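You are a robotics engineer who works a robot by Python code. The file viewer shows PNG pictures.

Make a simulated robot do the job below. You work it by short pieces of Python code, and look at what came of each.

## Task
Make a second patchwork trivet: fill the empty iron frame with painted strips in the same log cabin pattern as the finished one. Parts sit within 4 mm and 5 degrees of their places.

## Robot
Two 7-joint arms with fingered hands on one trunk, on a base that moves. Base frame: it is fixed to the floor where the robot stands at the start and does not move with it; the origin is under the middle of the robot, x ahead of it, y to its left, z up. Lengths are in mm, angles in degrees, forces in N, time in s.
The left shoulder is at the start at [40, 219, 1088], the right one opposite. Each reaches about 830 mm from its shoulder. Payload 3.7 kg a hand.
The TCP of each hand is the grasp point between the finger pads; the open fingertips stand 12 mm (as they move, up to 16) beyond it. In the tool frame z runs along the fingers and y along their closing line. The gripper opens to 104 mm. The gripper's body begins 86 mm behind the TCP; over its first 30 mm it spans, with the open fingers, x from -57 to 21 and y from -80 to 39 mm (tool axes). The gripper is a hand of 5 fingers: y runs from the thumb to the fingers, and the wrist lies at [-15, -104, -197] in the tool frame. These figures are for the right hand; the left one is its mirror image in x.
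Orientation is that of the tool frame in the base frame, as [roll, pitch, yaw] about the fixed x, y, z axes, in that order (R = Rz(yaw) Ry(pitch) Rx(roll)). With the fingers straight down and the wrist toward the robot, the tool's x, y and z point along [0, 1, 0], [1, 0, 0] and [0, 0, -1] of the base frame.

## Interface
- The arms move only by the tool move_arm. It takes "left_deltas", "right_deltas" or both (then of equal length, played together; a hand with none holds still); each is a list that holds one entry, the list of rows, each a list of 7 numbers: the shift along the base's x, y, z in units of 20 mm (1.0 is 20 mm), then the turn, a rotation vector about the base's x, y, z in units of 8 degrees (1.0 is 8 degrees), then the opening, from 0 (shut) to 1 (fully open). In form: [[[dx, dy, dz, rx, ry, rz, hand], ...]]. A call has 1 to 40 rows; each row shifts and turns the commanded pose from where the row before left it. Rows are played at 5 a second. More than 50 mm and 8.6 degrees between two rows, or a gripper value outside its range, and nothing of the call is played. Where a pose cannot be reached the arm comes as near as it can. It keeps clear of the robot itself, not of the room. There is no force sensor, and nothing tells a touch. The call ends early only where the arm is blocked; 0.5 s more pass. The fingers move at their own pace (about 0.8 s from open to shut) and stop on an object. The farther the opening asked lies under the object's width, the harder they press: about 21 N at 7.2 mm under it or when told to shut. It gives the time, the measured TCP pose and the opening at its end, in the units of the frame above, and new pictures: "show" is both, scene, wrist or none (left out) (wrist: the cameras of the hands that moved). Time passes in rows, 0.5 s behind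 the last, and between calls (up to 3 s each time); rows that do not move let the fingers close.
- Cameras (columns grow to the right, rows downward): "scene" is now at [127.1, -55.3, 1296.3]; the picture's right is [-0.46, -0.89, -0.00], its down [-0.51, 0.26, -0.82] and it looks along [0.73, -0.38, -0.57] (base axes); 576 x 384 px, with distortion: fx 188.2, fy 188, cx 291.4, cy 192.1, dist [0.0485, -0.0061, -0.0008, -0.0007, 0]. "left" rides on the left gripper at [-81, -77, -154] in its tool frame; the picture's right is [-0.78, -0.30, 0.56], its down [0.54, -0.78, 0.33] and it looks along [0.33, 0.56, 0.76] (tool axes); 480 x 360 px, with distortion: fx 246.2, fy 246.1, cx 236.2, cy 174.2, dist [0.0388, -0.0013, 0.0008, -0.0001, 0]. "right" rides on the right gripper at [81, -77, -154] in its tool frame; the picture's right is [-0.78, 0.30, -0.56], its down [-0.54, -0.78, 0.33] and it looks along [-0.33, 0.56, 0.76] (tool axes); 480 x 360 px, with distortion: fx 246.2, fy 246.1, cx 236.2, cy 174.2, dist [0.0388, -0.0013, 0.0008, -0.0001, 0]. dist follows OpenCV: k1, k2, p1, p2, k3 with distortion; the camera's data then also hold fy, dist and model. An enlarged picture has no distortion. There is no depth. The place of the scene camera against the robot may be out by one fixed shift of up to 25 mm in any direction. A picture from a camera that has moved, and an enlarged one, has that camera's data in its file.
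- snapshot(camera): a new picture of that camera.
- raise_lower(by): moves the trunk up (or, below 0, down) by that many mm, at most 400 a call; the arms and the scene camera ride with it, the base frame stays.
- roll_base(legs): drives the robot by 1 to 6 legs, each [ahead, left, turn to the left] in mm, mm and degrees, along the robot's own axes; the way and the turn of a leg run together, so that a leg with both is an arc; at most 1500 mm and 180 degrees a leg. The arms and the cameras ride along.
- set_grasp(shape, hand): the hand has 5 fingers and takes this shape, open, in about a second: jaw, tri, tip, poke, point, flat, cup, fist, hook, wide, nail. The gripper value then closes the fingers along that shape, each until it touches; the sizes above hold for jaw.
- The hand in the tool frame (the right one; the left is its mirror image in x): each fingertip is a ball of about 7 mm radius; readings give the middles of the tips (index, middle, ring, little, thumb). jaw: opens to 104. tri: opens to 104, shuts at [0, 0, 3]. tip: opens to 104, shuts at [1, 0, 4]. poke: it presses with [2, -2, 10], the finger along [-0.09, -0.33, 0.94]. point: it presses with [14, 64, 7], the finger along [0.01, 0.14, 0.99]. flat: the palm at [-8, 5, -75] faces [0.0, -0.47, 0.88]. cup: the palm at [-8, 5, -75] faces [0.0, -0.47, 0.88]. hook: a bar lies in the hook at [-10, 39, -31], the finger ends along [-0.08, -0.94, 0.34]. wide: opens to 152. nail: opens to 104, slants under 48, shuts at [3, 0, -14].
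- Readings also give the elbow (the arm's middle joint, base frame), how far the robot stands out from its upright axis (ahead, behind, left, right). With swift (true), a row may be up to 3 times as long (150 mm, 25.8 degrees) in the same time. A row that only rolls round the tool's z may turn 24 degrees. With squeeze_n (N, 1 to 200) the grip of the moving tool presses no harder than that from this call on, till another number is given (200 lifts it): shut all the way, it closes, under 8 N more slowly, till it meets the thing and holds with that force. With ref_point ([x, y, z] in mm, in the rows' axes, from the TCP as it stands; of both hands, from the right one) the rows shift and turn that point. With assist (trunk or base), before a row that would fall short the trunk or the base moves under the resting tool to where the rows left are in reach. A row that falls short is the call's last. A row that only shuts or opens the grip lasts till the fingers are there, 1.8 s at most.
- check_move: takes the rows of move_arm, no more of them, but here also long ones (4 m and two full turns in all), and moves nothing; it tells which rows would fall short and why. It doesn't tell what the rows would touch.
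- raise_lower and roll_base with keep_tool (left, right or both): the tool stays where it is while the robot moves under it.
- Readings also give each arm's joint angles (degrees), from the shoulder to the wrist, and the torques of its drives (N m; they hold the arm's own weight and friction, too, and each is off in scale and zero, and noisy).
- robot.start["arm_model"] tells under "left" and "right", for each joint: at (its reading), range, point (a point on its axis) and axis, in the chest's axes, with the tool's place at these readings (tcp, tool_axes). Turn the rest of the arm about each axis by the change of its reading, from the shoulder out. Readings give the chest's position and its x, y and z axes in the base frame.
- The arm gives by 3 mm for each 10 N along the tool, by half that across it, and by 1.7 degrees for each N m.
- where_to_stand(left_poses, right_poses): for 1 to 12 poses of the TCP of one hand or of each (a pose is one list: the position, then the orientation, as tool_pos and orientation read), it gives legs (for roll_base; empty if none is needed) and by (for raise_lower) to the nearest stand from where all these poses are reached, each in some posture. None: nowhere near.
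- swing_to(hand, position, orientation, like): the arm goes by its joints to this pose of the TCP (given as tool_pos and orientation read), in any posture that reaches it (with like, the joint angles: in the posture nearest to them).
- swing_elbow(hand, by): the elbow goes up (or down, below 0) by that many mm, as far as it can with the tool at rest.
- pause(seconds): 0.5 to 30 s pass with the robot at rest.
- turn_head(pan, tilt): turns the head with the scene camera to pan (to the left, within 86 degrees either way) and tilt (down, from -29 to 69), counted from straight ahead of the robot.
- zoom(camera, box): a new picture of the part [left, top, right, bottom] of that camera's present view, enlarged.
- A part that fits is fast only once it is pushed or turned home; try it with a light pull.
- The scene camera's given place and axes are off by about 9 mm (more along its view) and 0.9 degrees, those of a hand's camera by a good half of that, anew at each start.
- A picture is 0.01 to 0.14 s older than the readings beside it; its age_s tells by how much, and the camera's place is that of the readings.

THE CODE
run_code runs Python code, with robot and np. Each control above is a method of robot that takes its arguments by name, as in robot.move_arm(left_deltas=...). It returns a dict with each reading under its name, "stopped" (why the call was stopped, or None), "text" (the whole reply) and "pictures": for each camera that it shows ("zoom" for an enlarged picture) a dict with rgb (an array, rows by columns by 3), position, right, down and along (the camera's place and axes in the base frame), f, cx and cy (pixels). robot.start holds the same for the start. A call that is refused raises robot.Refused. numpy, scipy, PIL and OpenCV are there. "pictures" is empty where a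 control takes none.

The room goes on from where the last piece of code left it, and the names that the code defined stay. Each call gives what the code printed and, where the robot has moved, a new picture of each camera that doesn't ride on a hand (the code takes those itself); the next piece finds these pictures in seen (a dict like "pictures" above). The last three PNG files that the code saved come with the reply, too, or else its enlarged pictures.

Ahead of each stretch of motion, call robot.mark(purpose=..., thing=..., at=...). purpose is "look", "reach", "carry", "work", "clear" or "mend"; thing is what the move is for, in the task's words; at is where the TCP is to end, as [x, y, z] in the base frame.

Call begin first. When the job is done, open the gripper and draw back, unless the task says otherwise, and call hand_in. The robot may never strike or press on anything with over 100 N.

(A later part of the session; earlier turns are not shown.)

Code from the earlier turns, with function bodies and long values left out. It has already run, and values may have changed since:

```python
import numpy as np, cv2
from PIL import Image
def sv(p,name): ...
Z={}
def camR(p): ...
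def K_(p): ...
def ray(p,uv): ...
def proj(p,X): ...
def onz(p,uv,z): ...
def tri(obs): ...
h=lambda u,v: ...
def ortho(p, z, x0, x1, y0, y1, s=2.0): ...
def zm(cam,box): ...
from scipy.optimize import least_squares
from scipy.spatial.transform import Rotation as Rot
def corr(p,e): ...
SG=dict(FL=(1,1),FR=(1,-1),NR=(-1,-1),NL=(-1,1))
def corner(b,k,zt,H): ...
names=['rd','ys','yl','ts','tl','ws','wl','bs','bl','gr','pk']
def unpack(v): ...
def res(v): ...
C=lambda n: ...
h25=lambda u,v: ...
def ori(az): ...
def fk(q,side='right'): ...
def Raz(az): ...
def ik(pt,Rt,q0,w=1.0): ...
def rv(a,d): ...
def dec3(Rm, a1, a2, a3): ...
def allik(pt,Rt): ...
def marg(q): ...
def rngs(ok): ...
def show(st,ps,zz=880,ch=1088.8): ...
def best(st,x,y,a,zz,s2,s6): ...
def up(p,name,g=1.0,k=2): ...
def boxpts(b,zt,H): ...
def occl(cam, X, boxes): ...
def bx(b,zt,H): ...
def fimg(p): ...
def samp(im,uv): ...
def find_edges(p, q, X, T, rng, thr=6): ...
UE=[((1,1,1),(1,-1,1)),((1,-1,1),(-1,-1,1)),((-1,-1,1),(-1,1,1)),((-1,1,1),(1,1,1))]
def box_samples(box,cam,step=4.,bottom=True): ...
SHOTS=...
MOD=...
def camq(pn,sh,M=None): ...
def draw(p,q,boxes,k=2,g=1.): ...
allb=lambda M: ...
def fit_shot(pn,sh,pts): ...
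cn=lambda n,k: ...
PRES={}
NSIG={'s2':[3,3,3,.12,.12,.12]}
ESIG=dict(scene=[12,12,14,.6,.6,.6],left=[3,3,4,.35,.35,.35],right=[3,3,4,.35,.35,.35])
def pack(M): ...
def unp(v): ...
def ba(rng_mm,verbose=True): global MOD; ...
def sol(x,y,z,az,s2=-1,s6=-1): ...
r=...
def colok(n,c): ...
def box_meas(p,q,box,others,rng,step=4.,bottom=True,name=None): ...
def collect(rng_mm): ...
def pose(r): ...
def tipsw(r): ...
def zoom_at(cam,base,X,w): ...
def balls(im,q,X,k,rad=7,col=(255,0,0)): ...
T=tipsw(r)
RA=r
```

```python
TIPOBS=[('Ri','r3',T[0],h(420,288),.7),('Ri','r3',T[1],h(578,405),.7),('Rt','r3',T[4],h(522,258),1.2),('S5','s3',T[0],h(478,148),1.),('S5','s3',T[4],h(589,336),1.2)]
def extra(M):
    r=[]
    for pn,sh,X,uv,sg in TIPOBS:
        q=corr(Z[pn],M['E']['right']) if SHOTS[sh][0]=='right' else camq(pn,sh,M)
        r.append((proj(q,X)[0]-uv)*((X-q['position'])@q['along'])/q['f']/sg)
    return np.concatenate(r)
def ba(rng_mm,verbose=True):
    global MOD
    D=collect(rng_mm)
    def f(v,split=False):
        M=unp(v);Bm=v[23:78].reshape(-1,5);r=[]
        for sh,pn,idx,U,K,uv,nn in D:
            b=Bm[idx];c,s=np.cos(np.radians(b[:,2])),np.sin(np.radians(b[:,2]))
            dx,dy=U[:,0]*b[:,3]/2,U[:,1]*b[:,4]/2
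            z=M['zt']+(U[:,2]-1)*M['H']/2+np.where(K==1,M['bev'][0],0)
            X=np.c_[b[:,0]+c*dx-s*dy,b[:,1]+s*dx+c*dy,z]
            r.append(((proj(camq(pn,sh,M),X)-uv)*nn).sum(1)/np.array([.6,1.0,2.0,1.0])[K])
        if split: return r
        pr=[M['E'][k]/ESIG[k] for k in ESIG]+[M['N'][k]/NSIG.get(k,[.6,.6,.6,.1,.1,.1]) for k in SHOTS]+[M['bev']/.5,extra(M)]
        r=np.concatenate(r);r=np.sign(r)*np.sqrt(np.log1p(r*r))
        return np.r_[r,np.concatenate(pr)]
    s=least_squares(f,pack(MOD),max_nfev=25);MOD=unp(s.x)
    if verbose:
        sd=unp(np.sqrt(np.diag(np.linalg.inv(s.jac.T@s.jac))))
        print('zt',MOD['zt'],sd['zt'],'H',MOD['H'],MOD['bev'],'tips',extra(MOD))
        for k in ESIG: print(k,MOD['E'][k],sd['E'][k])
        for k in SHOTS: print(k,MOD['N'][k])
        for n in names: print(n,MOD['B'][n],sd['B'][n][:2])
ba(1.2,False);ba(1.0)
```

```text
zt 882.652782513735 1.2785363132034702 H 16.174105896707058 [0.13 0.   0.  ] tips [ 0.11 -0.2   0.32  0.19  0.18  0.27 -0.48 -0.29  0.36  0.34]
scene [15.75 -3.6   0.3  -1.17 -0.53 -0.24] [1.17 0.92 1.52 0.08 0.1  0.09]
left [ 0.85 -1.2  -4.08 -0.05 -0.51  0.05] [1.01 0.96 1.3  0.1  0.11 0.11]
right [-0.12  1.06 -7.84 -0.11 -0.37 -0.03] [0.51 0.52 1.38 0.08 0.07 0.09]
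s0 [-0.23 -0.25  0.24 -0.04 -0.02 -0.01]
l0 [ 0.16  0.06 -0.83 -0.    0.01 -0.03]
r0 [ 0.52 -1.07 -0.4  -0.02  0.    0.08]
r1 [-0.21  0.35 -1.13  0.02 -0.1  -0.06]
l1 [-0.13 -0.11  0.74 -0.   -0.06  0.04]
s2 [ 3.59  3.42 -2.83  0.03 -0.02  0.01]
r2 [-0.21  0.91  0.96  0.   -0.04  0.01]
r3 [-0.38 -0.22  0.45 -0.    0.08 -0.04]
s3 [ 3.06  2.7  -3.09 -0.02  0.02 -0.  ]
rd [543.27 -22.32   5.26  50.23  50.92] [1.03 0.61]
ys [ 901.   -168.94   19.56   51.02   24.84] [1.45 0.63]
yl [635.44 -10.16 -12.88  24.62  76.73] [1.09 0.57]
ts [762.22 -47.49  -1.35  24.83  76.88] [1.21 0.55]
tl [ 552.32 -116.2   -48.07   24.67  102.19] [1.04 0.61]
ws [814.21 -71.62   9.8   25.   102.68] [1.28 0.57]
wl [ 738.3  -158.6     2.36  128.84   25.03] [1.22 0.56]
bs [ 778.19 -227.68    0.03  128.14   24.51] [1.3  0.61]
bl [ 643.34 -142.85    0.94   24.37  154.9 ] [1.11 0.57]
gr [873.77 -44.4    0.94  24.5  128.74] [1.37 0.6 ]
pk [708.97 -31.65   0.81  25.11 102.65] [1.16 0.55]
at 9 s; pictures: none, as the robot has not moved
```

```python
from scipy.interpolate import PchipInterpolator
CMD=dict(p=np.array([816,-70,965.]),R=Raz(9.8),g=1.0)
LOG=[]
def azof(R): return np.degrees(np.arctan2(R[1,1],R[0,1]))
def rows_for(P,Rs,G):
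    p,R=CMD['p'],CMD['R'];rows=[]
    for p1,R1,g in zip(P,Rs,G):
        rows.append([*((p1-p)/20),*(np.degrees(Rot.from_matrix(R1@R.T).as_rotvec())/8),float(g)]);p,R=p1,R1
    return [[float(x) for x in r_] for r_ in rows]
def play(P,Rs,G,check=False,**kw):
    global r
    rows=rows_for(P,Rs,G)
    if check: return robot.check_move(right_deltas=[rows])
    r=robot.move_arm(right_deltas=[rows],**kw)
    CMD.update(p=np.array(P[-1],float),R=Rs[-1],g=G[-1]);LOG.append((dict(CMD),r))
    p,R=pose(r)
    print('t',r['clock'],'stopped',r['stopped'],'cmd',CMD['p'],round(azof(CMD['R']),2),'err',p-CMD['p'],np.degrees(Rot.from_matrix(R@CMD['R'].T).as_rotvec()),'gap',r['right_finger_gap'],'q',r['right_joint angles'])
    print('  tips',r['right_fingertips'])
    if r['stopped']: print(r['text'])
    return r
def line(p1,R1,g1,n,ease=True):
    t=np.arange(1,n+1)/n;s=(1-np.cos(np.pi*t))/2 if ease else t
    w=Rot.from_matrix(R1@CMD['R'].T).as_rotvec()
    return [CMD['p']+(np.array(p1,float)-CMD['p'])*k for k in s],[Rot.from_rotvec(w*k).as_matrix()@CMD['R'] for k in s],[g1]*n
b=MOD['B']['ws']
robot.mark(purpose="reach",thing="short white strip",at=[b[0],b[1],886])
play(*line([b[0],b[1],906],Raz(b[2]),0.35,5))
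Z['Ra2']=robot.snapshot(camera='right')['pictures']['right'];T=tipsw(r)
Z['Rd']=zoom_at('right',Z['Ra2'],[b[0],b[1],885],240);Z['Re']=zoom_at('right',Z['Ra2'],T[[0,4]].mean(0),110)
sc2=robot.snapshot(camera='scene')['pictures']['scene'];Z['S6']=zoom_at('scene',sc2,[b[0],b[1],885],96)
SHOTS['r4']=('right',['Rd']);MOD['N']['r4']=np.zeros(6);SHOTS['s4']=('scene',['S6']);MOD['N']['s4']=MOD['N']['s3'].copy();NSIG['s4']=NSIG['s2']
for n,sh,f in [('Rd','r4','a'),('Re','r4','b'),('S6','s4','c')]:
    Image.fromarray(balls(draw(Z[n],camq(n,sh),allb(MOD),2,.7),camq(n,sh),T[[0,1,4]],2)).save(f+'.png')
```

```text
t 10.6 stopped None cmd [814.21 -71.62 906.  ] 9.8 err [ 0.59  0.32 -0.8 ] [ 0.1   0.02 -0.2 ] gap 36.7 q [83.7, 36.9, -92.0, 74.7, 57.5, -57.8, 53.3]
  tips [[8.9, 24.1, 3.6], [-8.8, 25.0, 3.8], [-25.3, -7.1, -55.5], [-35.9, -7.0, -62.1], [-0.2, -26.9, 2.9]]
at 11 s; pictures: scene, a.png, b.png, c.png
```

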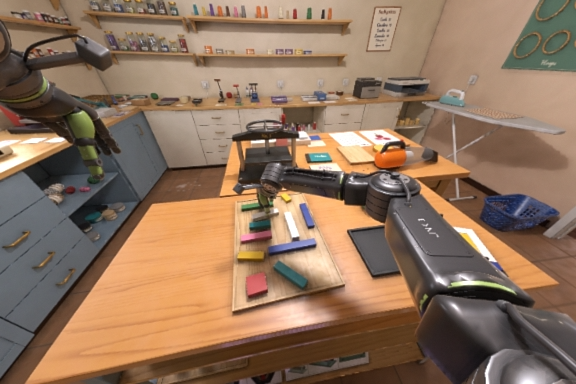

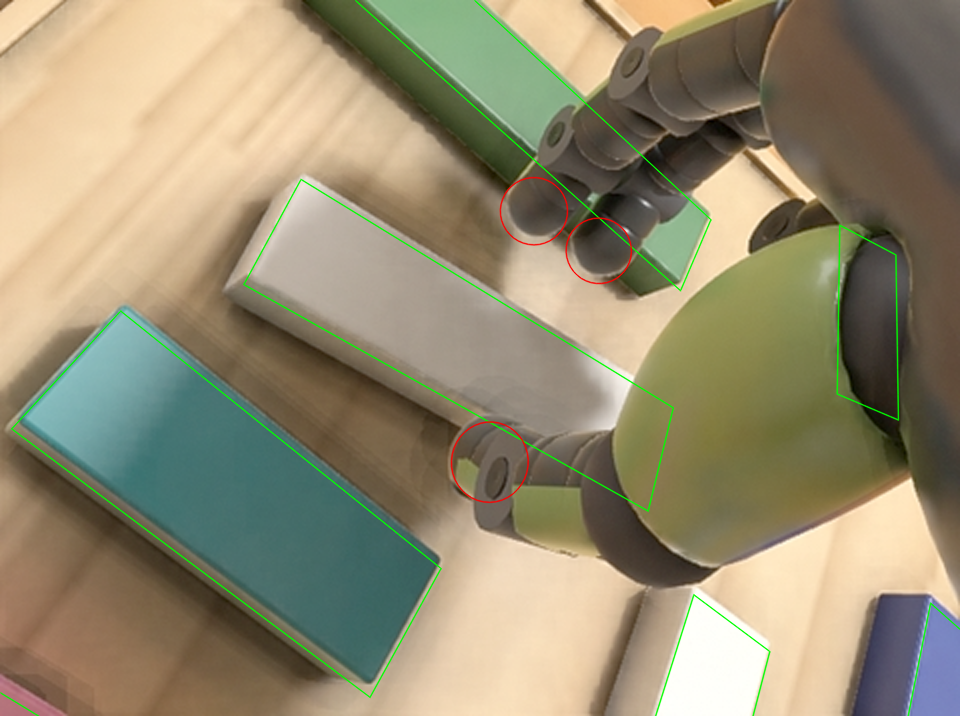

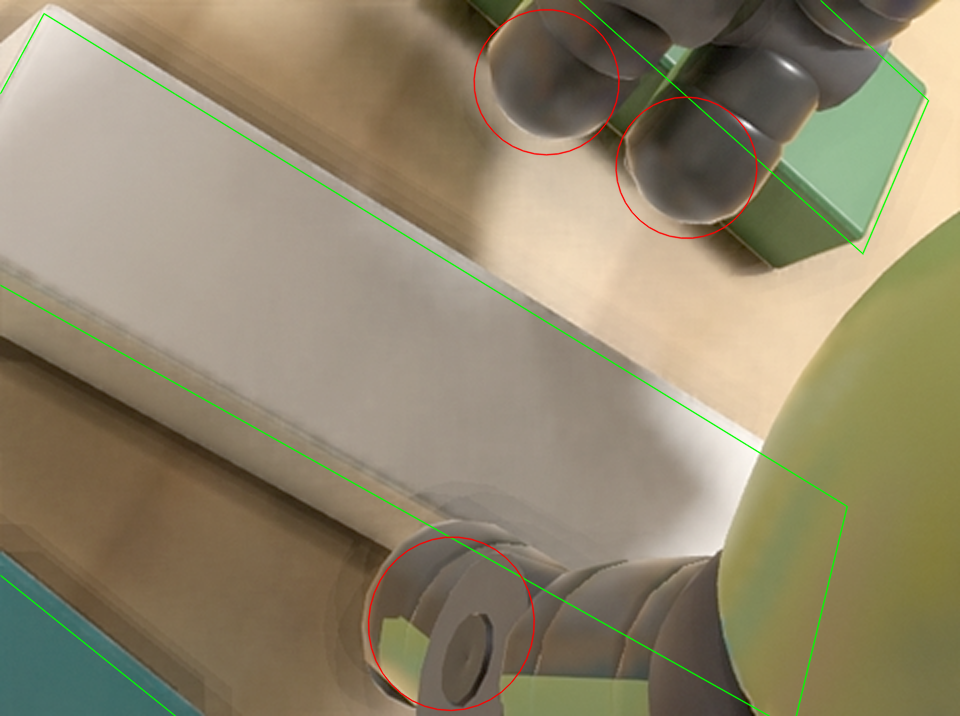

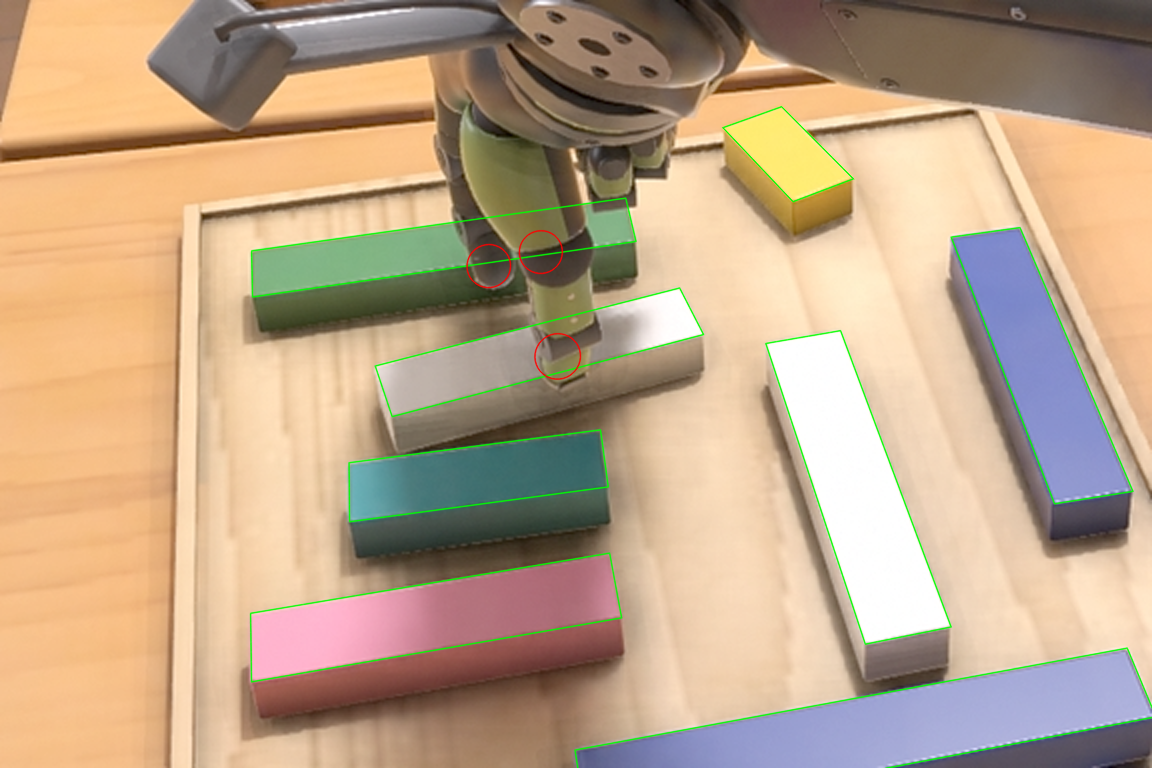

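```python
TIPOBS+=[('Re','r4',T[0],h(553,74),.7),('Re','r4',T[1],h(692,159),.7),('Re','r4',T[4],h(458,613),1.),('S6','s4',T[0],h(491,267),1.)]
ba(2,False);ba(1.0)
```

```text
zt 882.3458331691106 1.0331773894744247 H 16.25093222040886 [ 0.09 -0.   -0.  ] tips [ 0.47 -0.58  0.62 -0.24  0.56 -0.27 -0.11 -0.2   0.65  0.3  -0.5   0.56 -0.49  0.6  -0.2   0.27 -0.64 -0.46]
scene [15.83 -3.03 -0.77 -1.15 -0.52 -0.22] [1.09 0.84 1.34 0.07 0.09 0.08]
left [ 0.38 -0.81 -4.49 -0.03 -0.53  0.06] [0.96 0.87 1.12 0.09 0.11 0.11]
right [-0.55  1.4  -8.55 -0.1  -0.33  0.  ] [0.38 0.41 1.16 0.08 0.07 0.08]
s0 [-0.31 -0.33  0.33 -0.04 -0.02 -0.01]
l0 [ 0.16  0.08 -0.73  0.    0.02 -0.03]
r0 [ 0.51 -1.06 -0.36 -0.02 -0.    0.07]
r1 [-0.19  0.4  -1.2   0.02 -0.1  -0.06]
l1 [-0.14 -0.11  0.63 -0.   -0.06  0.03]
s2 [ 3.24  3.15 -2.67  0.03 -0.02  0.01]
r2 [-0.18  0.74  0.99  0.02 -0.03  0.01]
r3 [-0.3  -0.75  0.95  0.05  0.09 -0.05]
s3 [ 2.7   2.42 -2.94 -0.01  0.02 -0.  ]
r4 [-0.02  0.53 -0.49 -0.06 -0.    0.03]
s4 [ 2.91  2.49 -2.66 -0.01  0.01 -0.  ]
rd [543.13 -21.83   5.25  50.31  50.99] [0.81 0.53]
ys [ 901.56 -168.81   19.55   51.1    24.88] [1.1 0.5]
yl [635.47  -9.67 -12.9   24.64  76.85] [0.84 0.48]
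ts [762.53 -47.06  -1.4   24.88  76.99] [0.92 0.44]
tl [ 552.17 -115.84  -48.1    24.69  102.38] [0.82 0.53]
ws [814.61 -71.29   9.77  24.97 102.81] [0.97 0.45]
wl [ 738.5  -158.38    2.32  129.1    25.06] [0.93 0.46]
bs [ 778.49 -227.63    0.    128.44   24.46] [1.   0.49]
bl [ 643.34 -142.57    0.92   24.38  155.13] [0.86 0.48]
gr [874.34 -44.01   0.94  24.48 128.99] [1.03 0.47]
pk [709.15 -31.23   0.78  25.12 102.8 ] [0.88 0.45]
at 11 s; pictures: none, as the robot has not moved
```

```python
b=MOD['B']['ws']
P,Rs,G=line([b[0],b[1],882.9],Raz(b[2]),0.35,3)
P+=[P[-1]]*2;Rs+=[Rs[-1]]*2;G+=[0.35,0.0]
play(P,Rs,G,squeeze_n=8)
Z['Ra3']=robot.snapshot(camera='right')['pictures']['right'];T=tipsw(r)
Z['Rf']=zoom_at('right',Z['Ra3'],[b[0],b[1],885],240);Z['Rg']=zoom_at('right',Z['Ra3'],T[[0,4]].mean(0),90)
for n,f in [('Rf','a'),('Rg','b')]:
    q=corr(Z[n],MOD['E']['right'])
    Image.fromarray(balls(draw(Z[n],q,allb(MOD),2,.7),q,T[[0,1,4]],2)).save(f+'.png')
print(r['right_joint torques'])
```

```text
t 13.0 stopped None cmd [814.61 -71.29 882.9 ] 9.77 err [ 2.39 -0.21  0.2 ] [ 0.1   0.02 -0.17] gap 21.2 q [81.3, 36.2, -92.2, 73.3, 55.8, -55.7, 54.0]
  tips [[7.7, 17.6, 4.6], [-8.7, 17.1, 4.1], [-25.1, -6.7, -60.3], [-36.2, -7.9, -66.3], [-0.4, -17.9, 3.7]]
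[25.42, 1.18, 8.47, 0.23, -0.38, 0.48, 0.05]
at 13 s; pictures: scene, a.png, b.png
```

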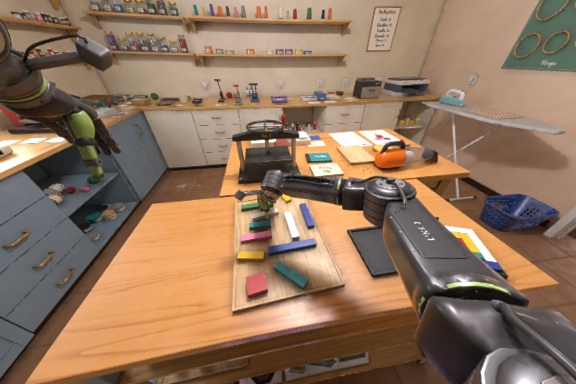

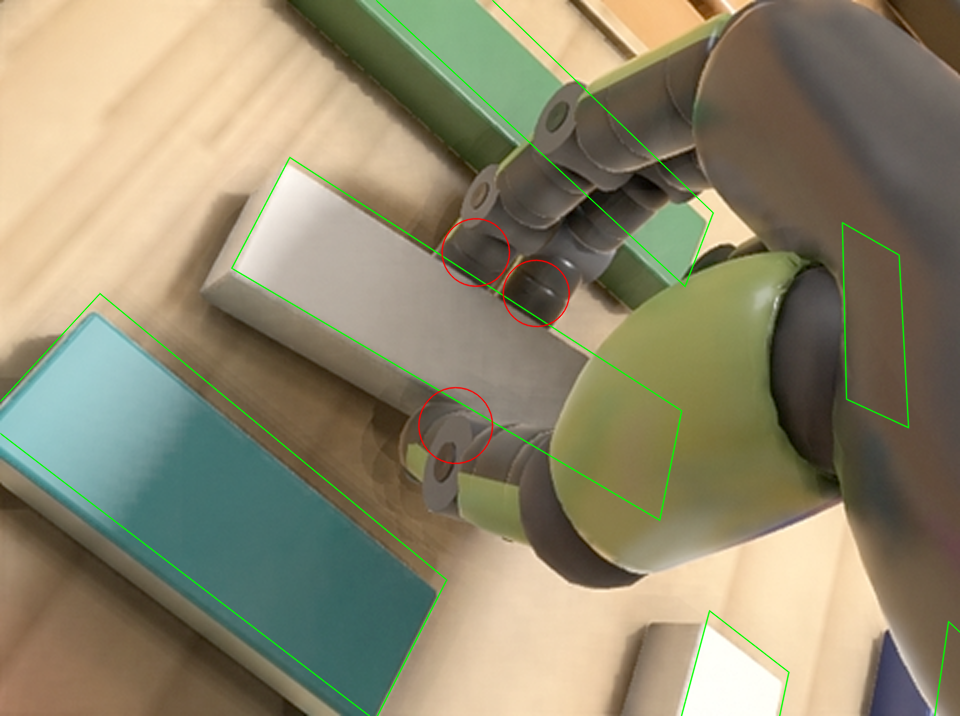

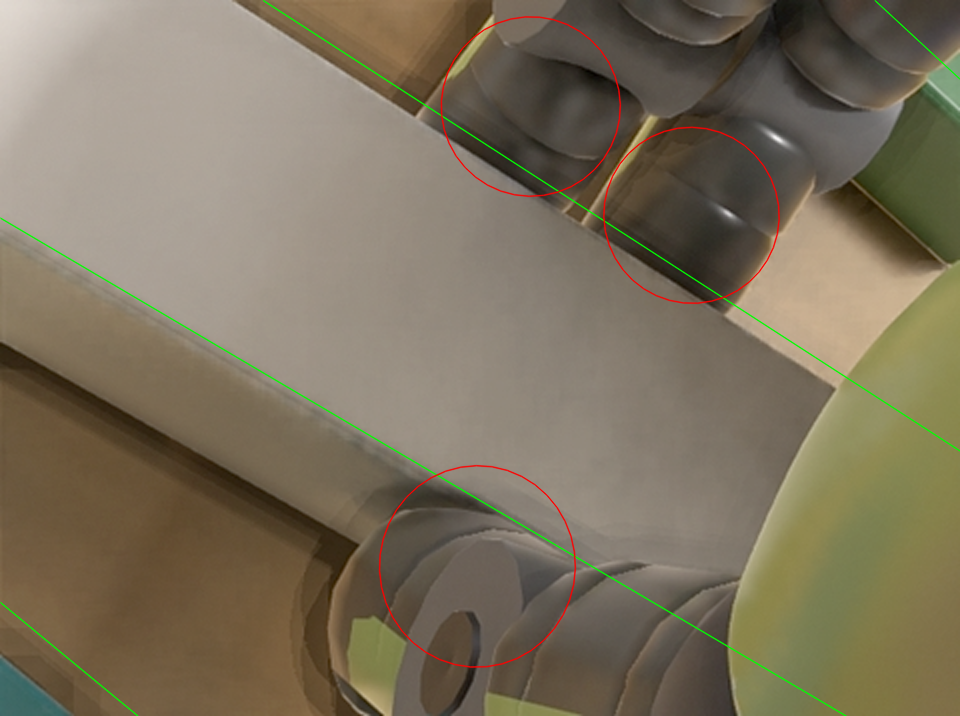

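```python
def locate(pics,cam,boxes,rngs=(4,2,1.2),sig=(2,2,2,.15,.15,.15),e0=None,verbose=True):
    # camera pose correction from static boxes {name:box}
    e=np.zeros(6) if e0 is None else e0.copy()
    for rg in rngs:
        D=[]
        for p in pics:
            q=corr(p,MOD['E'][cam]+e)
            for n,bb in boxes.items():
                if (bb[0]-q['position'])@q['along']<80: continue
                d=np.linalg.norm(bb[0]-q['position'])
                U,K,uv,nn=box_meas(p,q,bb,[boxes[o] for o in boxes if o!=n],max(2,rg*q['f']/d),4.,name=n)
                if len(U)>3: D.append((p,bb[0]+(U*bb[2])@bb[1].T,K,uv,nn))
        def f(e):
            r_=np.concatenate([((proj(corr(p,MOD['E'][cam]+e),X)-uv)*nn).sum(1)/np.array([.6,1.,2.,1.])[K] for p,X,K,uv,nn in D])
            return np.r_[np.sign(r_)*np.sqrt(np.log1p(r_*r_)),e/sig]
        s=least_squares(f,e);e=s.x
    Rc=camR(pics[0])
    if verbose: print('cam shift',Rc.T@e[:3],'rot',Rc.T@e[3:],'n',len(s.fun),'med',np.median(np.abs(s.fun)).round(2))
    return e
TRAY={n:bx(MOD['B'][n],MOD['zt'],MOD['H']) for n in names if n!='ws'}
Z['Rh']=zm('right',[0,170,253,360])
e=locate([Z['Rf'],Z['Rh']],'right',TRAY,sig=(3,3,3,.5,.5,.5))
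q=corr(Z['Rf'],MOD['E']['right']+e);Image.fromarray(draw(Z['Rf'],q,allb(MOD),2,.7)).save('a.png')
p0,R0=pose(r);print('camera in tool',R0.T@(Z['Ra3']['position']-p0),camR(Z['Ra3'])@R0)
p0,R0=pose(RA);print('camera in tool',R0.T@(Z['Ra']['position']-p0),camR(Z['Ra'])@R0)
sc2=robot.snapshot(camera='scene')['pictures']['scene'];Z['S7']=zoom_at('scene',sc2,[b[0],b[1],885],96)
es=locate([Z['S7']],'scene',TRAY,e0=MOD['N']['s4'],sig=(5,5,5,.15,.15,.15));q=corr(Z['S7'],MOD['E']['scene']+es)
Image.fromarray(balls(draw(Z['S7'],q,allb(MOD),2,.7),q,T[[0,1,4]],2)).save('b.png')
print(r['text'])
```

```text
cam shift [2.01 0.41 2.36] rot [0.12 0.11 0.05] n 169 med 0.36
camera in tool [  81.36  -79.49 -150.86] [[-0.78  0.3  -0.56]
 [-0.54 -0.78  0.33]
 [-0.33  0.55  0.76]]
camera in tool [  81.68  -77.2  -153.36] [[-0.78  0.3  -0.56]
 [-0.54 -0.78  0.33]
 [-0.33  0.56  0.76]]
cam shift [-4.16 -2.18 -0.43] rot [ 0.01  0.01 -0.01] n 503 med 0.16
clock: 13.0
left_tool_pos: [680.7, 231.9, 1202.8]
left_orientation: [-179.8, 0.0, 104.7]
left_finger_gap: 103.7
left_shape: jaw
left_fingertips: [[-6.6, 58.1, 3.5], [11.0, 58.8, 4.1], [27.7, 59.6, -0.5], [43.3, 56.8, -19.2], [0.4, -58.8, 1.6]]
left_joint angles: [92.3, 12.2, -42.6, 71.3, 42.9, -108.5, 36.1]
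left_joint torques: [15.89, 0.52, 3.11, 2.88, -0.66, 1.13, 0.0]
left_elbow: [399.2, 332.1, 1197.5]
right_tool_pos: [817.0, -71.5, 883.1]
right_orientation: [-180.0, -0.1, 99.6]
right_finger_gap: 21.2
right_shape: tri
right_fingertips: [[7.7, 17.6, 4.6], [-8.7, 17.1, 4.1], [-25.1, -6.7, -60.3], [-36.2, -7.9, -66.3], [-0.4, -17.9, 3.7]]
right_joint angles: [81.3, 36.2, -92.2, 73.3, 55.8, -55.7, 54.0]
right_joint torques: [25.42, 1.18, 8.47, 0.23, -0.38, 0.48, 0.05]
right_elbow: [520.2, -321.3, 1128.3]
right joints allow a turn about the tool's z of: [80.0, -70.0]
trunk travel left (down, up): [-405.0, 66.0]
robot x, y, heading: [128.3, -20.4, 14.5]
stands out: [708.0, 340.0, 350.0, 458.0]
chest position: [129.6, -20.1, 1168.5]
chest axes: [[0.9674, 0.2531, -0.0017], [-0.2531, 0.9674, 0.0004], [0.0017, 0.0001, 1.0]]
head pan, tilt: [-27.2, 34.7]
at 13 s; pictures: a.png, b.png
```

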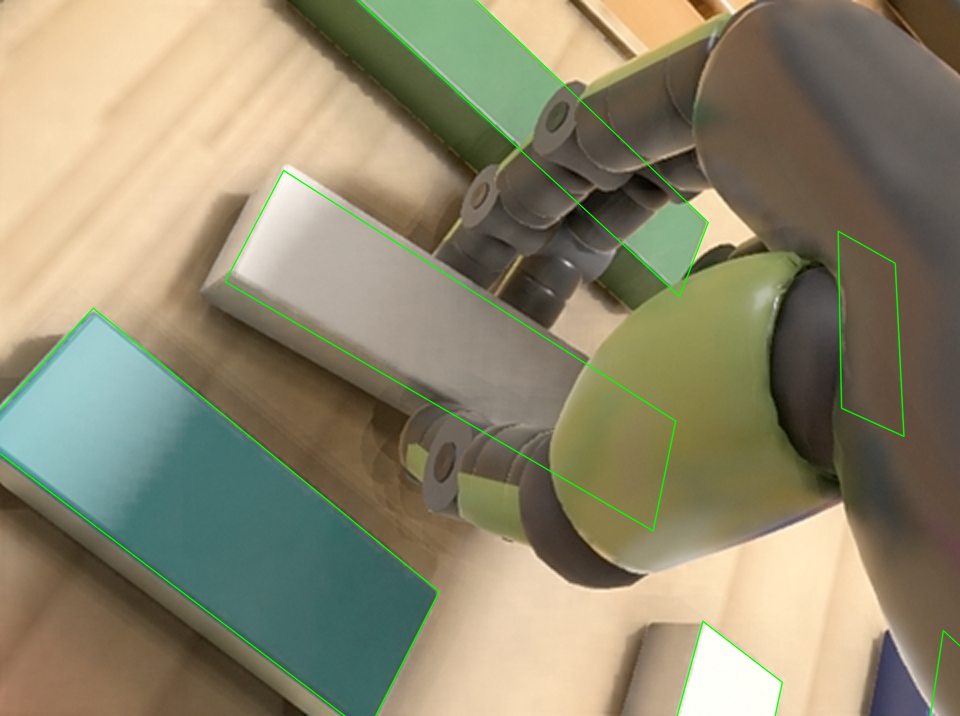

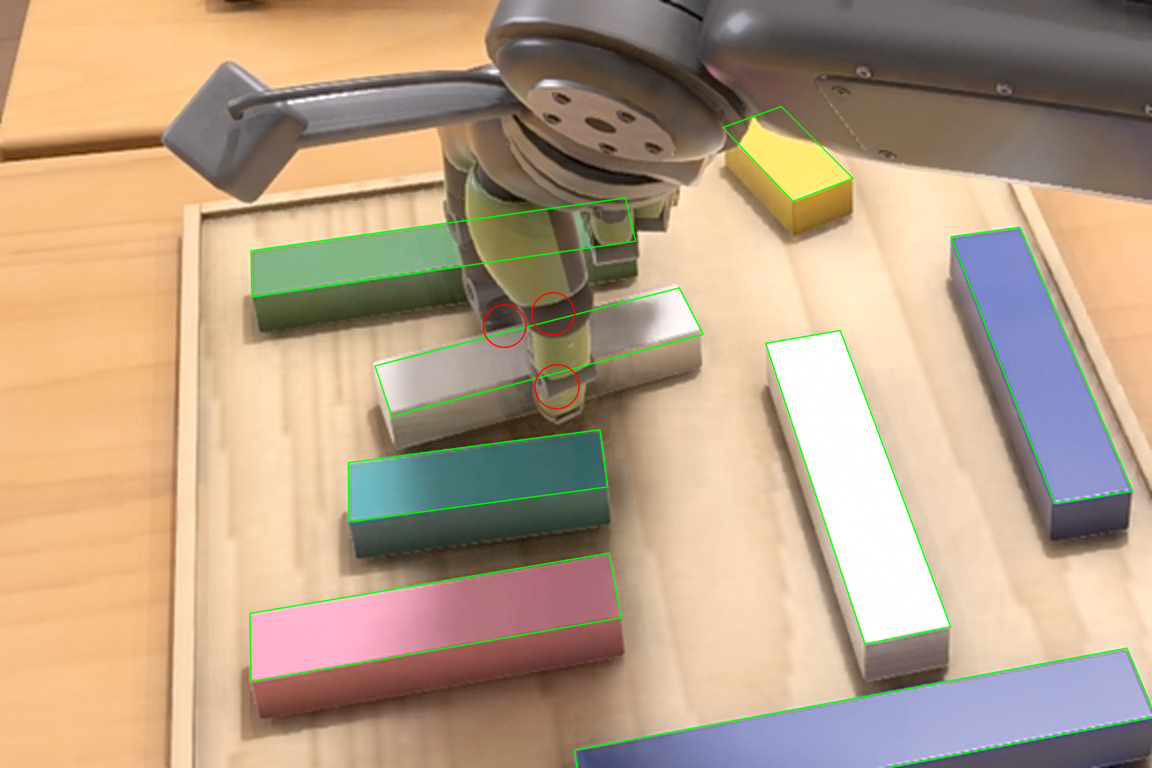

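```python
def fpt(F,u,v,z): 
    c,s=np.cos(np.radians(F[2])),np.sin(np.radians(F[2]));return np.array([F[0]+c*u-s*v,F[1]+s*u+c*v,z])
FO=[('SF','s0','o','FL',(98,255)),('SF','s0','o','FR',(638,113)),('SF','s0','o','NR',(1037,451)),('SF','s0','o','NL',(421,655)),
('SF2','s2','o','FL',(103,143)),('SF2','s2','o','FR',(638,68)),('SF2','s2','o','NR',(1058,571)),('SF2','s2','o','NL',(401,685)),
('SF','s0','f','FR',(629,157)),('SF2','s2','f','FR',(623,111)),('t3','r2','f','FR',(419,408)),('t3','r2','o','FR',(524,388)),('t3','r2','t','FR',(464,405)),
('t2','r2','t','NL',(249,587)),('t2','r2','i','NL',(258,579)),('t2','r2','b','NL',(114,594)),('t2','r2','o','NL',(143,607)),
('SF','s0','b','NL',(420,688)),('SF2','s2','b','NL',(394,711)),('SF2','s2','b','NR',(1040,595)),('SF','s0','b','NR',(1030,487)),
('SF2','s2','t','NL',(416,650)),('SF','s0','t','NL',(435,620)),('SF2','s2','t','FR',(632,86)),('RF','r0','o','FL',(317,65)),('RF','r0','t','NL',(150,454)),('RF','r0','f','FL',(323,107)),('R5','r2','o','FL',(815,408))]
def fgeo(v,kind,k):
    x,y,a,ztop,ao,bi,dep,ht,ch=v;s=SG[k]
    rr,z={'o':(ao,ztop-ch),'t':(bi+ch,ztop),'i':(bi,ztop-ch),'f':(bi,ztop-dep),'b':(ao,ztop-ht)}[kind]
    return fpt(v,s[0]*rr,s[1]*rr,z)
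def ff(v):
    return np.concatenate([(proj(camq(pn,sh),fgeo(v,kd,k))[0]-h(*uv))*np.linalg.norm(camq(pn,sh)['position']-v[[0,1,3]])/Z[pn]['f'] for pn,sh,kd,k,uv in FO])
s=least_squares(ff,[590,-438,-2,870,88,80,8,11,1],loss='soft_l1',f_scale=.4);FR=s.x;print(FR,np.abs(s.fun).max(),np.median(np.abs(s.fun)));print(s.fun.reshape(-1,2).round(1).tolist())
print('tray rim',tri([(camq('S2','s0'),h(76,725)),(camq('L2','l0'),h(679,650)),(camq('S4','s2'),h(45,732))]),'foot',tri([(camq('S2','s0'),h(91,750)),(camq('S4','s2'),h(56,748))]))
```

```text
[ 588.79 -437.07   -2.06  870.73   87.76   78.57    8.26   11.97    1.3 ] 2.2002083653751767 0.28379598526287586
[[-0.2, 0.3], [0.2, 0.4], [0.1, 0.4], [0.2, -0.1], [0.6, 0.1], [0.3, 0.7], [0.2, -0.1], [1.3, 0.1], [-0.5, -0.0], [-0.1, 0.0], [0.3, -1.0], [-0.3, -0.1], [0.6, -0.2], [-0.2, -0.3], [0.3, -0.1], [-0.3, -0.2], [-0.1, 0.3], [-0.4, 0.3], [-0.0, -0.4], [0.3, 0.2], [-0.3, -0.3], [1.2, -1.0], [-0.1, -0.2], [0.1, 0.8], [-0.3, -0.3], [-0.2, -0.7], [-2.1, -0.6], [2.2, 0.6]]
tray rim (array([492.9,  40.5, 869.1]), array([0.1, 0. , 0.1])) foot (array([493.1,  40. , 858.5]), array([0.3, 0.3]))
at 13 s; pictures: none, as the robot has not moved
```

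```python
def sstep(t): t=np.clip(t,0,1);return t*t*(3-2*t)
def arc(p1,az1,g1,zh,lift=2,land=1,vmax=42.,g0rows=0,via=None):
    p0=CMD['p'];p1=np.array(p1,float);az0=azof(CMD['R'])
    d=np.linalg.norm((p1-p0)[:2]);n=int(np.ceil(max(1.5*d/vmax,1.3*abs(az1-az0)/8.0,5)))
    N=lift+n+land;k=np.arange(1,N+1);t=np.clip((k-lift)/n,0,1);s=sstep(t);sa=0.55*s+0.45*t
    z=PchipInterpolator([0,lift+3,N-land-3,N] if N-land-3>lift+3 else [0,N/2-.01,N/2+.01,N],[p0[2],zh,zh,p1[2]])(k)
    z=np.where(k<=1,np.minimum(z,p0[2]+9),z)
    P=[np.r_[p0[:2]+(p1-p0)[:2]*a+(0 if via is None else np.array(via)*4*a*(1-a)),b] for a,b in zip(s,z)]
    Rs=[Raz(az0+(az1-az0)*a) for a in sa]
    G=[CMD['g'] if i<g0rows else g1 for i in range(N)]
    return P,Rs,G
tg=fpt(FR,65.5,0,895)
pl=arc(tg,FR[2],0.0,935)
print(np.array(pl[0]).round(0).tolist())
c=play(*pl,check=True);print(c['text'])
```

```text
[[815.0, -71.0, 892.0], [815.0, -71.0, 911.0], [813.0, -76.0, 923.0], [807.0, -89.0, 932.0], [798.0, -110.0, 935.0], [786.0, -136.0, 935.0], [773.0, -167.0, 935.0], [758.0, -201.0, 935.0], [742.0, -237.0, 935.0], [726.0, -274.0, 935.0], [711.0, -310.0, 935.0], [696.0, -344.0, 935.0], [682.0, -375.0, 935.0], [671.0, -401.0, 935.0], [662.0, -422.0, 931.0], [656.0, -435.0, 922.0], [654.0, -439.0, 909.0], [654.0, -439.0, 895.0]]
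every row is in reach
right fingertips at the last pose, as now bent (base frame): [[672.0, -432.0, 891.0], [671.0, -449.0, 891.0], [646.0, -464.0, 955.0], [645.0, -475.0, 961.0], [635.0, -439.0, 892.0]]
at 13 s; pictures: scene
```

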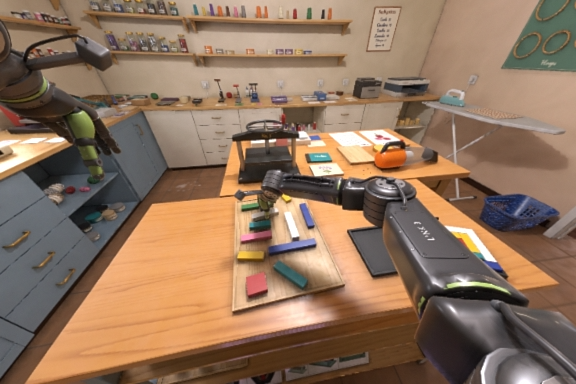

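```python
LEN=dict(rd=50.8,ys=50.9,yl=76.8,ts=76.8,tl=102.6,ws=102.7,wl=128.8,bs=128.7,bl=154.9);WID=24.8;HH=16.1
def fit_box(views,name,box,sig,others=(),rngs=(3,1.5,1.0),verbose=True,step=3.):
    # views: [(pic,q,weight)], sig: prior sigmas for shift(3, base) and turn(3, base, deg)
    c0,R0,hf=box;e=np.zeros(6);mk=lambda e:(c0+e[:3],Rot.from_rotvec(np.radians(e[3:])).as_matrix()@R0,hf)
    for rg in rngs:
        bb=mk(e);D=[]
        for p,q,w in views:
            d=np.linalg.norm(bb[0]-q['position'])
            D.append((q,w,*box_meas(p,q,bb,others,max(2,rg*q['f']/d),step,name=name),d/q['f']))
        def f(e):
            c,R,_=mk(e)
            r_=np.concatenate([((proj(q,c+(U*hf)@R.T)-uv)*nn).sum(1)*w*s/np.array([.22,.35,.6,.3])[K] for q,w,U,K,uv,nn,s in D if len(U)])
            return np.r_[np.sign(r_)*np.sqrt(np.log1p(r_*r_)),e/sig]
        s=least_squares(f,e);e=s.x
    if verbose: print(name,'d',e,'sd',np.sqrt(np.diag(np.linalg.inv(s.jac.T@s.jac))),'n',[len(d[2]) for d in D],'med',np.median(np.abs(s.fun)).round(2))
    return mk(e)
def tocam(box,q): R=camR(q);return (R@(box[0]-q['position']),R@box[1],box[2])
def fromcam(bc,q): R=camR(q);return (q['position']+R.T@bc[0],R.T@bc[1],bc[2])
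def drawall(p,q,boxes,k=2,g=1.,lines=(),im=None):
    if im is None:
        im=(255*(p['rgb']/255.)**g).astype(np.uint8);im=cv2.resize(im,None,fx=k,fy=k,interpolation=cv2.INTER_CUBIC)
    def ln(a,b,col):
        X=np.linspace(a,b,12);X=X[(X-q['position'])@q['along']>30]
        if len(X)<2: return
        uv=((proj(q,X)+.5)*k-.5)
        if np.abs(uv).max()<8000: cv2.polylines(im,[(uv*16).astype(np.int32)],False,col,1,cv2.LINE_AA,4)
    for c,R,hf in boxes:
        for a,b in UE: ln(c+(np.array(a)*hf)@R.T,c+(np.array(b)*hf)@R.T,(0,255,0))
        cl=(q['position']-c)@R
        for a,b in UE:
            ax=0 if a[0]==b[0] else 1
            if cl[ax]*a[ax]>hf[ax]: ln(c+(np.array([*a[:2],-1])*hf)@R.T,c+(np.array([*b[:2],-1])*hf)@R.T,(0,255,255))
    for a,b,col in lines: ln(a,b,col)
    return im
def frame_lines(F):
    out=[];ks=['FL','FR','NR','NL']
    for kind,col in (('o',(255,0,255)),('i',(255,60,0)),('f',(80,80,255))):
        out+=[(fgeo(F,kind,ks[i]),fgeo(F,kind,ks[(i+1)%4]),col) for i in range(4)]
    return out
b0=bx([*MOD['B']['ws'][:3],WID,LEN['ws']],MOD['zt'],HH)
q=corr(Z['Rf'],MOD['E']['right']+e);qs=corr(Z['S7'],MOD['E']['scene']+es)
bw=fit_box([(Z['Rf'],q,1),(Z['S7'],qs,1)],'ws',b0,[2,2,.4,.5,1,1.5],list(TRAY.values()))
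HELD=tocam(bw,q)
robot.mark(purpose="carry",thing="short white strip",at=[654,-439,882])
play(*pl)
def grab(X,w=240,ws=96):
    a=robot.snapshot(camera='right')['pictures']['right'];s=robot.snapshot(camera='scene')['pictures']['scene']
    return a,zoom_at('right',a,X,w),s,zoom_at('scene',s,X,ws)
Wf,Wz,Sf,Sz=grab(tg-[0,0,10],300)
q=corr(Wz,MOD['E']['right']);hb=fromcam(HELD,q)
Image.fromarray(drawall(Wf,corr(Wf,MOD['E']['right']),[hb],2,.7,frame_lines(FR))).save('a.png')
Image.fromarray(drawall(Wz,q,[hb],2,.7,frame_lines(FR))).save('b.png')
Image.fromarray(drawall(Sz,corr(Sz,MOD['E']['scene']+es),[hb],2,.7,frame_lines(FR))).save('c.png')
```

```text
ws d [2.01 0.45 0.08 0.17 0.53 0.46] sd [0.18 0.07 0.17 0.27 0.25 0.27] n [52, 85] med 0.35
t 17.1 stopped None cmd [ 654.25 -439.43  895.  ] -2.06 err [-1.65 -0.57  0.3 ] [0.21 0.29 0.06] gap 21.3 q [78.0, 98.0, -93.3, 104.2, 67.5, -42.0, 34.2]
  tips [[7.7, 17.6, 4.6], [-8.7, 17.1, 4.1], [-24.9, -3.6, -66.2], [-37.1, -4.8, -70.6], [-0.4, -17.9, 3.7]]
at 17 s; pictures: scene, a.png, b.png, c.png
```

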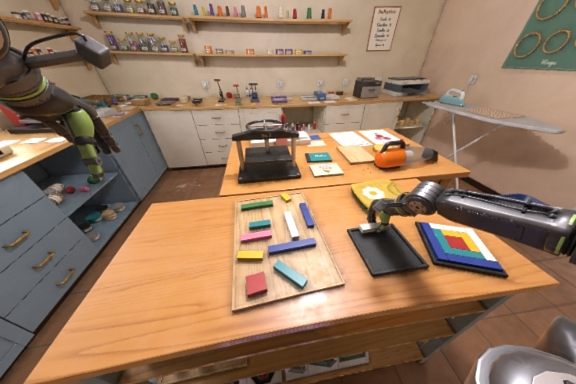

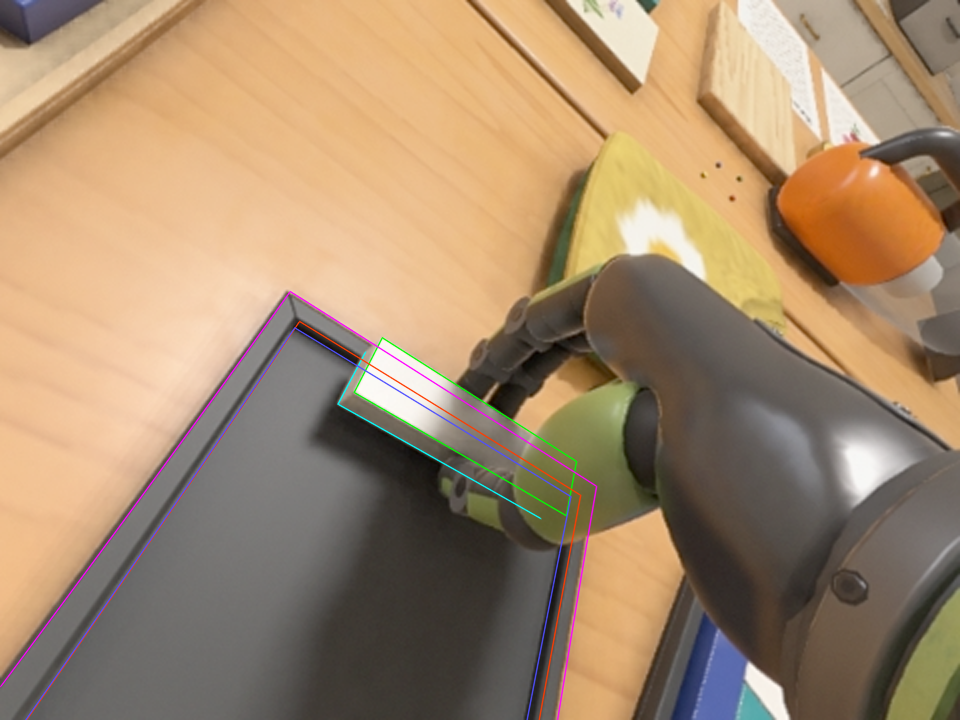

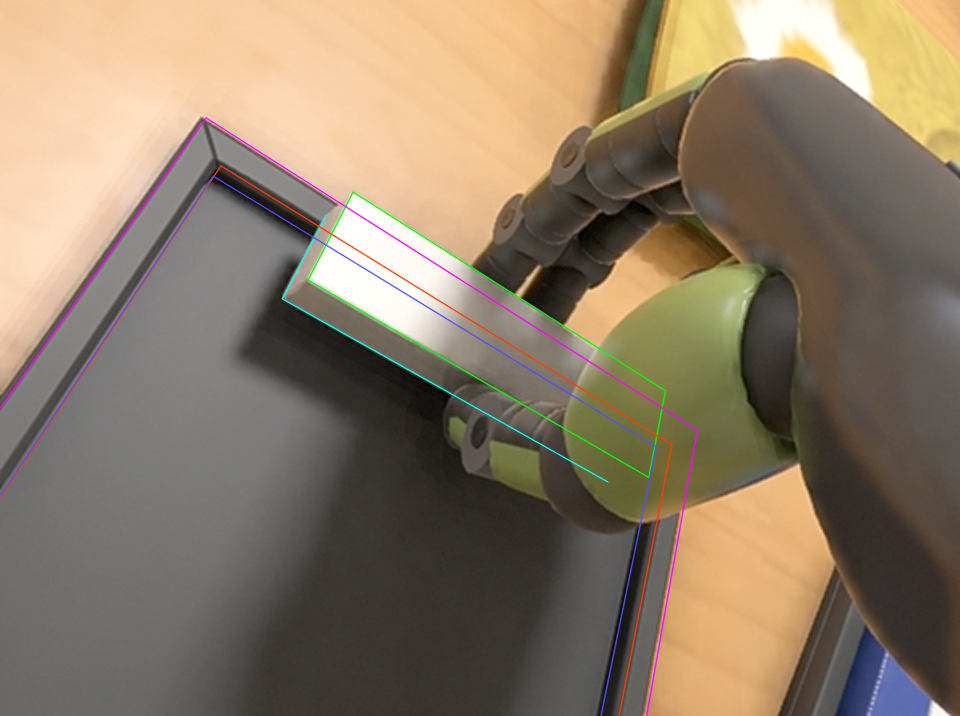

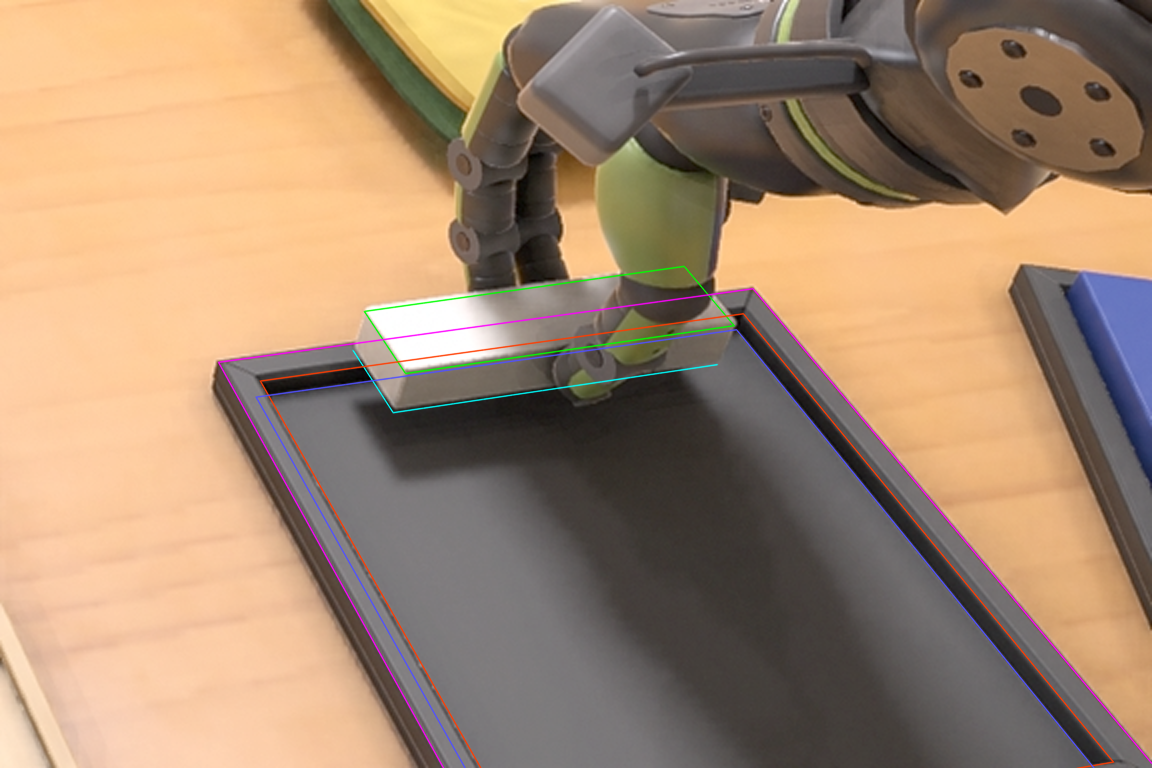

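```python
SIDES=[(1,0),(0,-1),(-1,0),(0,1)]
def fcoord(F,X):
    c,s=np.cos(np.radians(F[2])),np.sin(np.radians(F[2]));d=np.atleast_2d(X)[:,:2]-F[:2];return np.c_[c*d[:,0]+s*d[:,1],-s*d[:,0]+c*d[:,1],np.atleast_2d(X)[:,2]]
def fX(F,side,t,kind):
    x,y,a,ztop,ao,bi,dep,ht,ch=F
    rr=np.array([ao,ao-ch,bi,bi,ao,bi+ch])[kind];z=np.array([ztop-ch,ztop,ztop-ch,ztop-dep,ztop-ht,ztop])[kind]
    u=side[:,0]*rr-side[:,1]*t;v=side[:,1]*rr+side[:,0]*t;c,s=np.cos(np.radians(a)),np.sin(np.radians(a))
    return np.c_[x+c*u-s*v,y+s*u+c*v,z]
FSIG=np.array([.22,.22,.35,.7,.6,.5])
def frame_meas(p,q,F,rg,boxes=()):
    cl=fcoord(F,q['position'])[0];S=[];Tt=[];K=[]
    for sd in SIDES:
        dn=cl[0]*sd[0]+cl[1]*sd[1];hz=cl[2]-F[3];ks=[]
        if dn<F[4]-0.05*hz: ks.append(1 if (F[4]-dn)>hz else 0)
        elif dn>F[4]+0.15*hz: ks.append(4)
        if dn<F[5]-0.25*hz: ks+=[2,3]
        elif dn>F[5]+0.05*hz and dn<F[5]+hz: ks.append(2)
        for k in ks:
            ts=np.arange(-74,75,4.) if k in (2,3) else np.arange(-84,85,4.);S+=[sd]*len(ts);Tt+=list(ts);K+=[k]*len(ts)
    S=np.array(S,float);Tt=np.array(Tt);K=np.array(K);X=fX(F,S,Tt,K);T=fX(F,S,Tt+1,K)-X
    d=np.linalg.norm(np.r_[F[:2],F[3]]-q['position'])
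    uv,n,ok=find_edges(p,q,X,T,max(2,rg*q['f']/d),thr=3)
    ok&=~occl(q['position'],X,[(c,R,hf+1.5) for c,R,hf in boxes])
    im=fimg(p);c,s=np.cos(np.radians(F[2])),np.sin(np.radians(F[2]));N=np.c_[c*S[:,0]-s*S[:,1],s*S[:,0]+c*S[:,1],0*Tt]
    top=fX(F,S,Tt,np.full(len(K),1))-N*3.2;ct=samp(im,proj(q,top));grey=(np.ptp(ct,axis=1)<0.3*ct.max(1)+6)&(ct.max(1)<150)
    co=samp(im,proj(q,X+N*4));wood=(co[:,0]>1.12*co[:,2])&(co[:,0]>1.08*co[:,1])&(co[:,0]>70)
    ok&=grey&np.where(np.isin(K,(0,1,4)),wood,True)
    return S[ok],Tt[ok],K[ok],uv[ok],n[ok]
def rob(r_): return np.sign(r_)*np.sqrt(np.log1p(r_*r_))
Wz2=zm('right',[0,135,300,360]);Sz2=zm('scene',[340,208,442,276])
FSH=[([Z['SF2']],'scene',MOD['N']['s2'],[.3,.3,.3,.02,.02,.02],[]),([Z['SF']],'scene',MOD['N']['s0'],[.5,.5,.5,.04,.04,.04],[]),
     ([Z['t2'],Z['t3']],'right',MOD['N']['r2'],[.4,.4,.4,.04,.04,.04],[]),([Wz,Wz2],'right',np.zeros(6),[1.2,1.2,1.2,.12,.12,.12],[hb]),([Sz2],'scene',es,[1.2,1.2,1.2,.08,.08,.08],[hb])]
def frame_ba(F,FSH,rngs=(2,1.2,.8)):
    v=np.r_[F,np.concatenate([s_[2] for s_ in FSH])]
    for rg in rngs:
        D=[]
        for i,(ps,cam,e0,sg,bb) in enumerate(FSH):
            for p in ps: D.append((i,p,cam,*frame_meas(p,corr(p,MOD['E'][cam]+v[9+6*i:15+6*i]),v[:9],rg,bb)))
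        def f(v,split=False):
            r_=[]
            for i,p,cam,S,Tt,K,uv,n in D:
                q=corr(p,MOD['E'][cam]+v[9+6*i:15+6*i]);X=fX(v[:9],S,Tt,K)
                r_.append(((proj(q,X)-uv)*n).sum(1)*np.linalg.norm(X-q['position'],axis=1)/q['f']/FSIG[K])
            if split: return r_
            return np.r_[rob(np.concatenate(r_)),np.concatenate([(v[9+6*i:15+6*i]-s_[2])/s_[3] for i,s_ in enumerate(FSH)]),(v[6:9]-[8,12,1.3])/[.5,.5,.2]]
        s=least_squares(f,v);v=s.x
    print(v[:9],np.sqrt(np.diag(np.linalg.inv(s.jac.T@s.jac)))[:9]);print(v[9:].reshape(-1,6));print([(len(x),np.median(np.abs(x)).round(2)) for x in f(v,True)])
    return v[:9],v[9:].reshape(-1,6)
FR2,EE=frame_ba(FR,FSH)
qw=corr(Wz,MOD['E']['right']+EE[3]);qw2=corr(Wz2,MOD['E']['right']+EE[3]);qs=corr(Sz,MOD['E']['scene']+EE[4])
hb=fromcam(HELD,qw)
def rep(box,F):
    c,R,hf=box;fc=fcoord(F,c)[0];Rf=Rot.from_euler('z',-F[2],degrees=True).as_matrix()@R
    e_=Rot.from_matrix(Rf).as_euler('xyz',degrees=True);e_[2]=(e_[2]+45)%90-45
    print('u,v',fc[:2],'bottom over floor',round(fc[2]-hf[2]-(F[3]-F[6]),2),'rpy',e_);return fc,e_
rep(hb,FR2)
hb2=fit_box([(Wz,qw,1),(Sz,qs,1)],'ws',hb,[1.5,1.5,1.5,1,1,1]);rep(hb2,FR2)
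Image.fromarray(drawall(Wz2,qw2,[hb2],2,.6,frame_lines(FR2))).save('a.png')
Image.fromarray(drawall(Sz,qs,[hb2],2,.6,frame_lines(FR2))).save('b.png')
```

```text
[ 587.56 -435.21   -2.05  872.02   88.98   78.83    8.11    9.28    1.68] [0.6  0.67 0.02 0.92 0.16 0.14 0.16 0.2  0.15]
[[ 3.34  3.14 -2.56  0.02 -0.02  0.01]
 [-0.06 -0.08  0.33 -0.   -0.07  0.05]
 [-0.41  0.43  0.8   0.03 -0.02  0.02]
 [ 0.96 -0.35 -0.08  0.01 -0.01 -0.05]
 [ 3.43  2.15 -2.7  -0.02 -0.02  0.05]]
[(361, np.float64(0.21)), (357, np.float64(0.19)), (39, np.float64(0.23)), (66, np.float64(0.42)), (60, np.float64(0.19)), (74, np.float64(0.16)), (263, np.float64(0.23))]
u,v [67.78 -2.32] bottom over floor 15.02 rpy [0.25 0.47 0.62]
ws d [-0.71  0.58  0.96 -0.42 -0.02 -0.57] sd [0.17 0.16 0.22 0.2  0.27 0.18] n [49, 79] med 0.28
u,v [67.05 -1.77] bottom over floor 15.98 rpy [-0.17  0.44  0.05]
at 17 s; pictures: a.png, b.png
```

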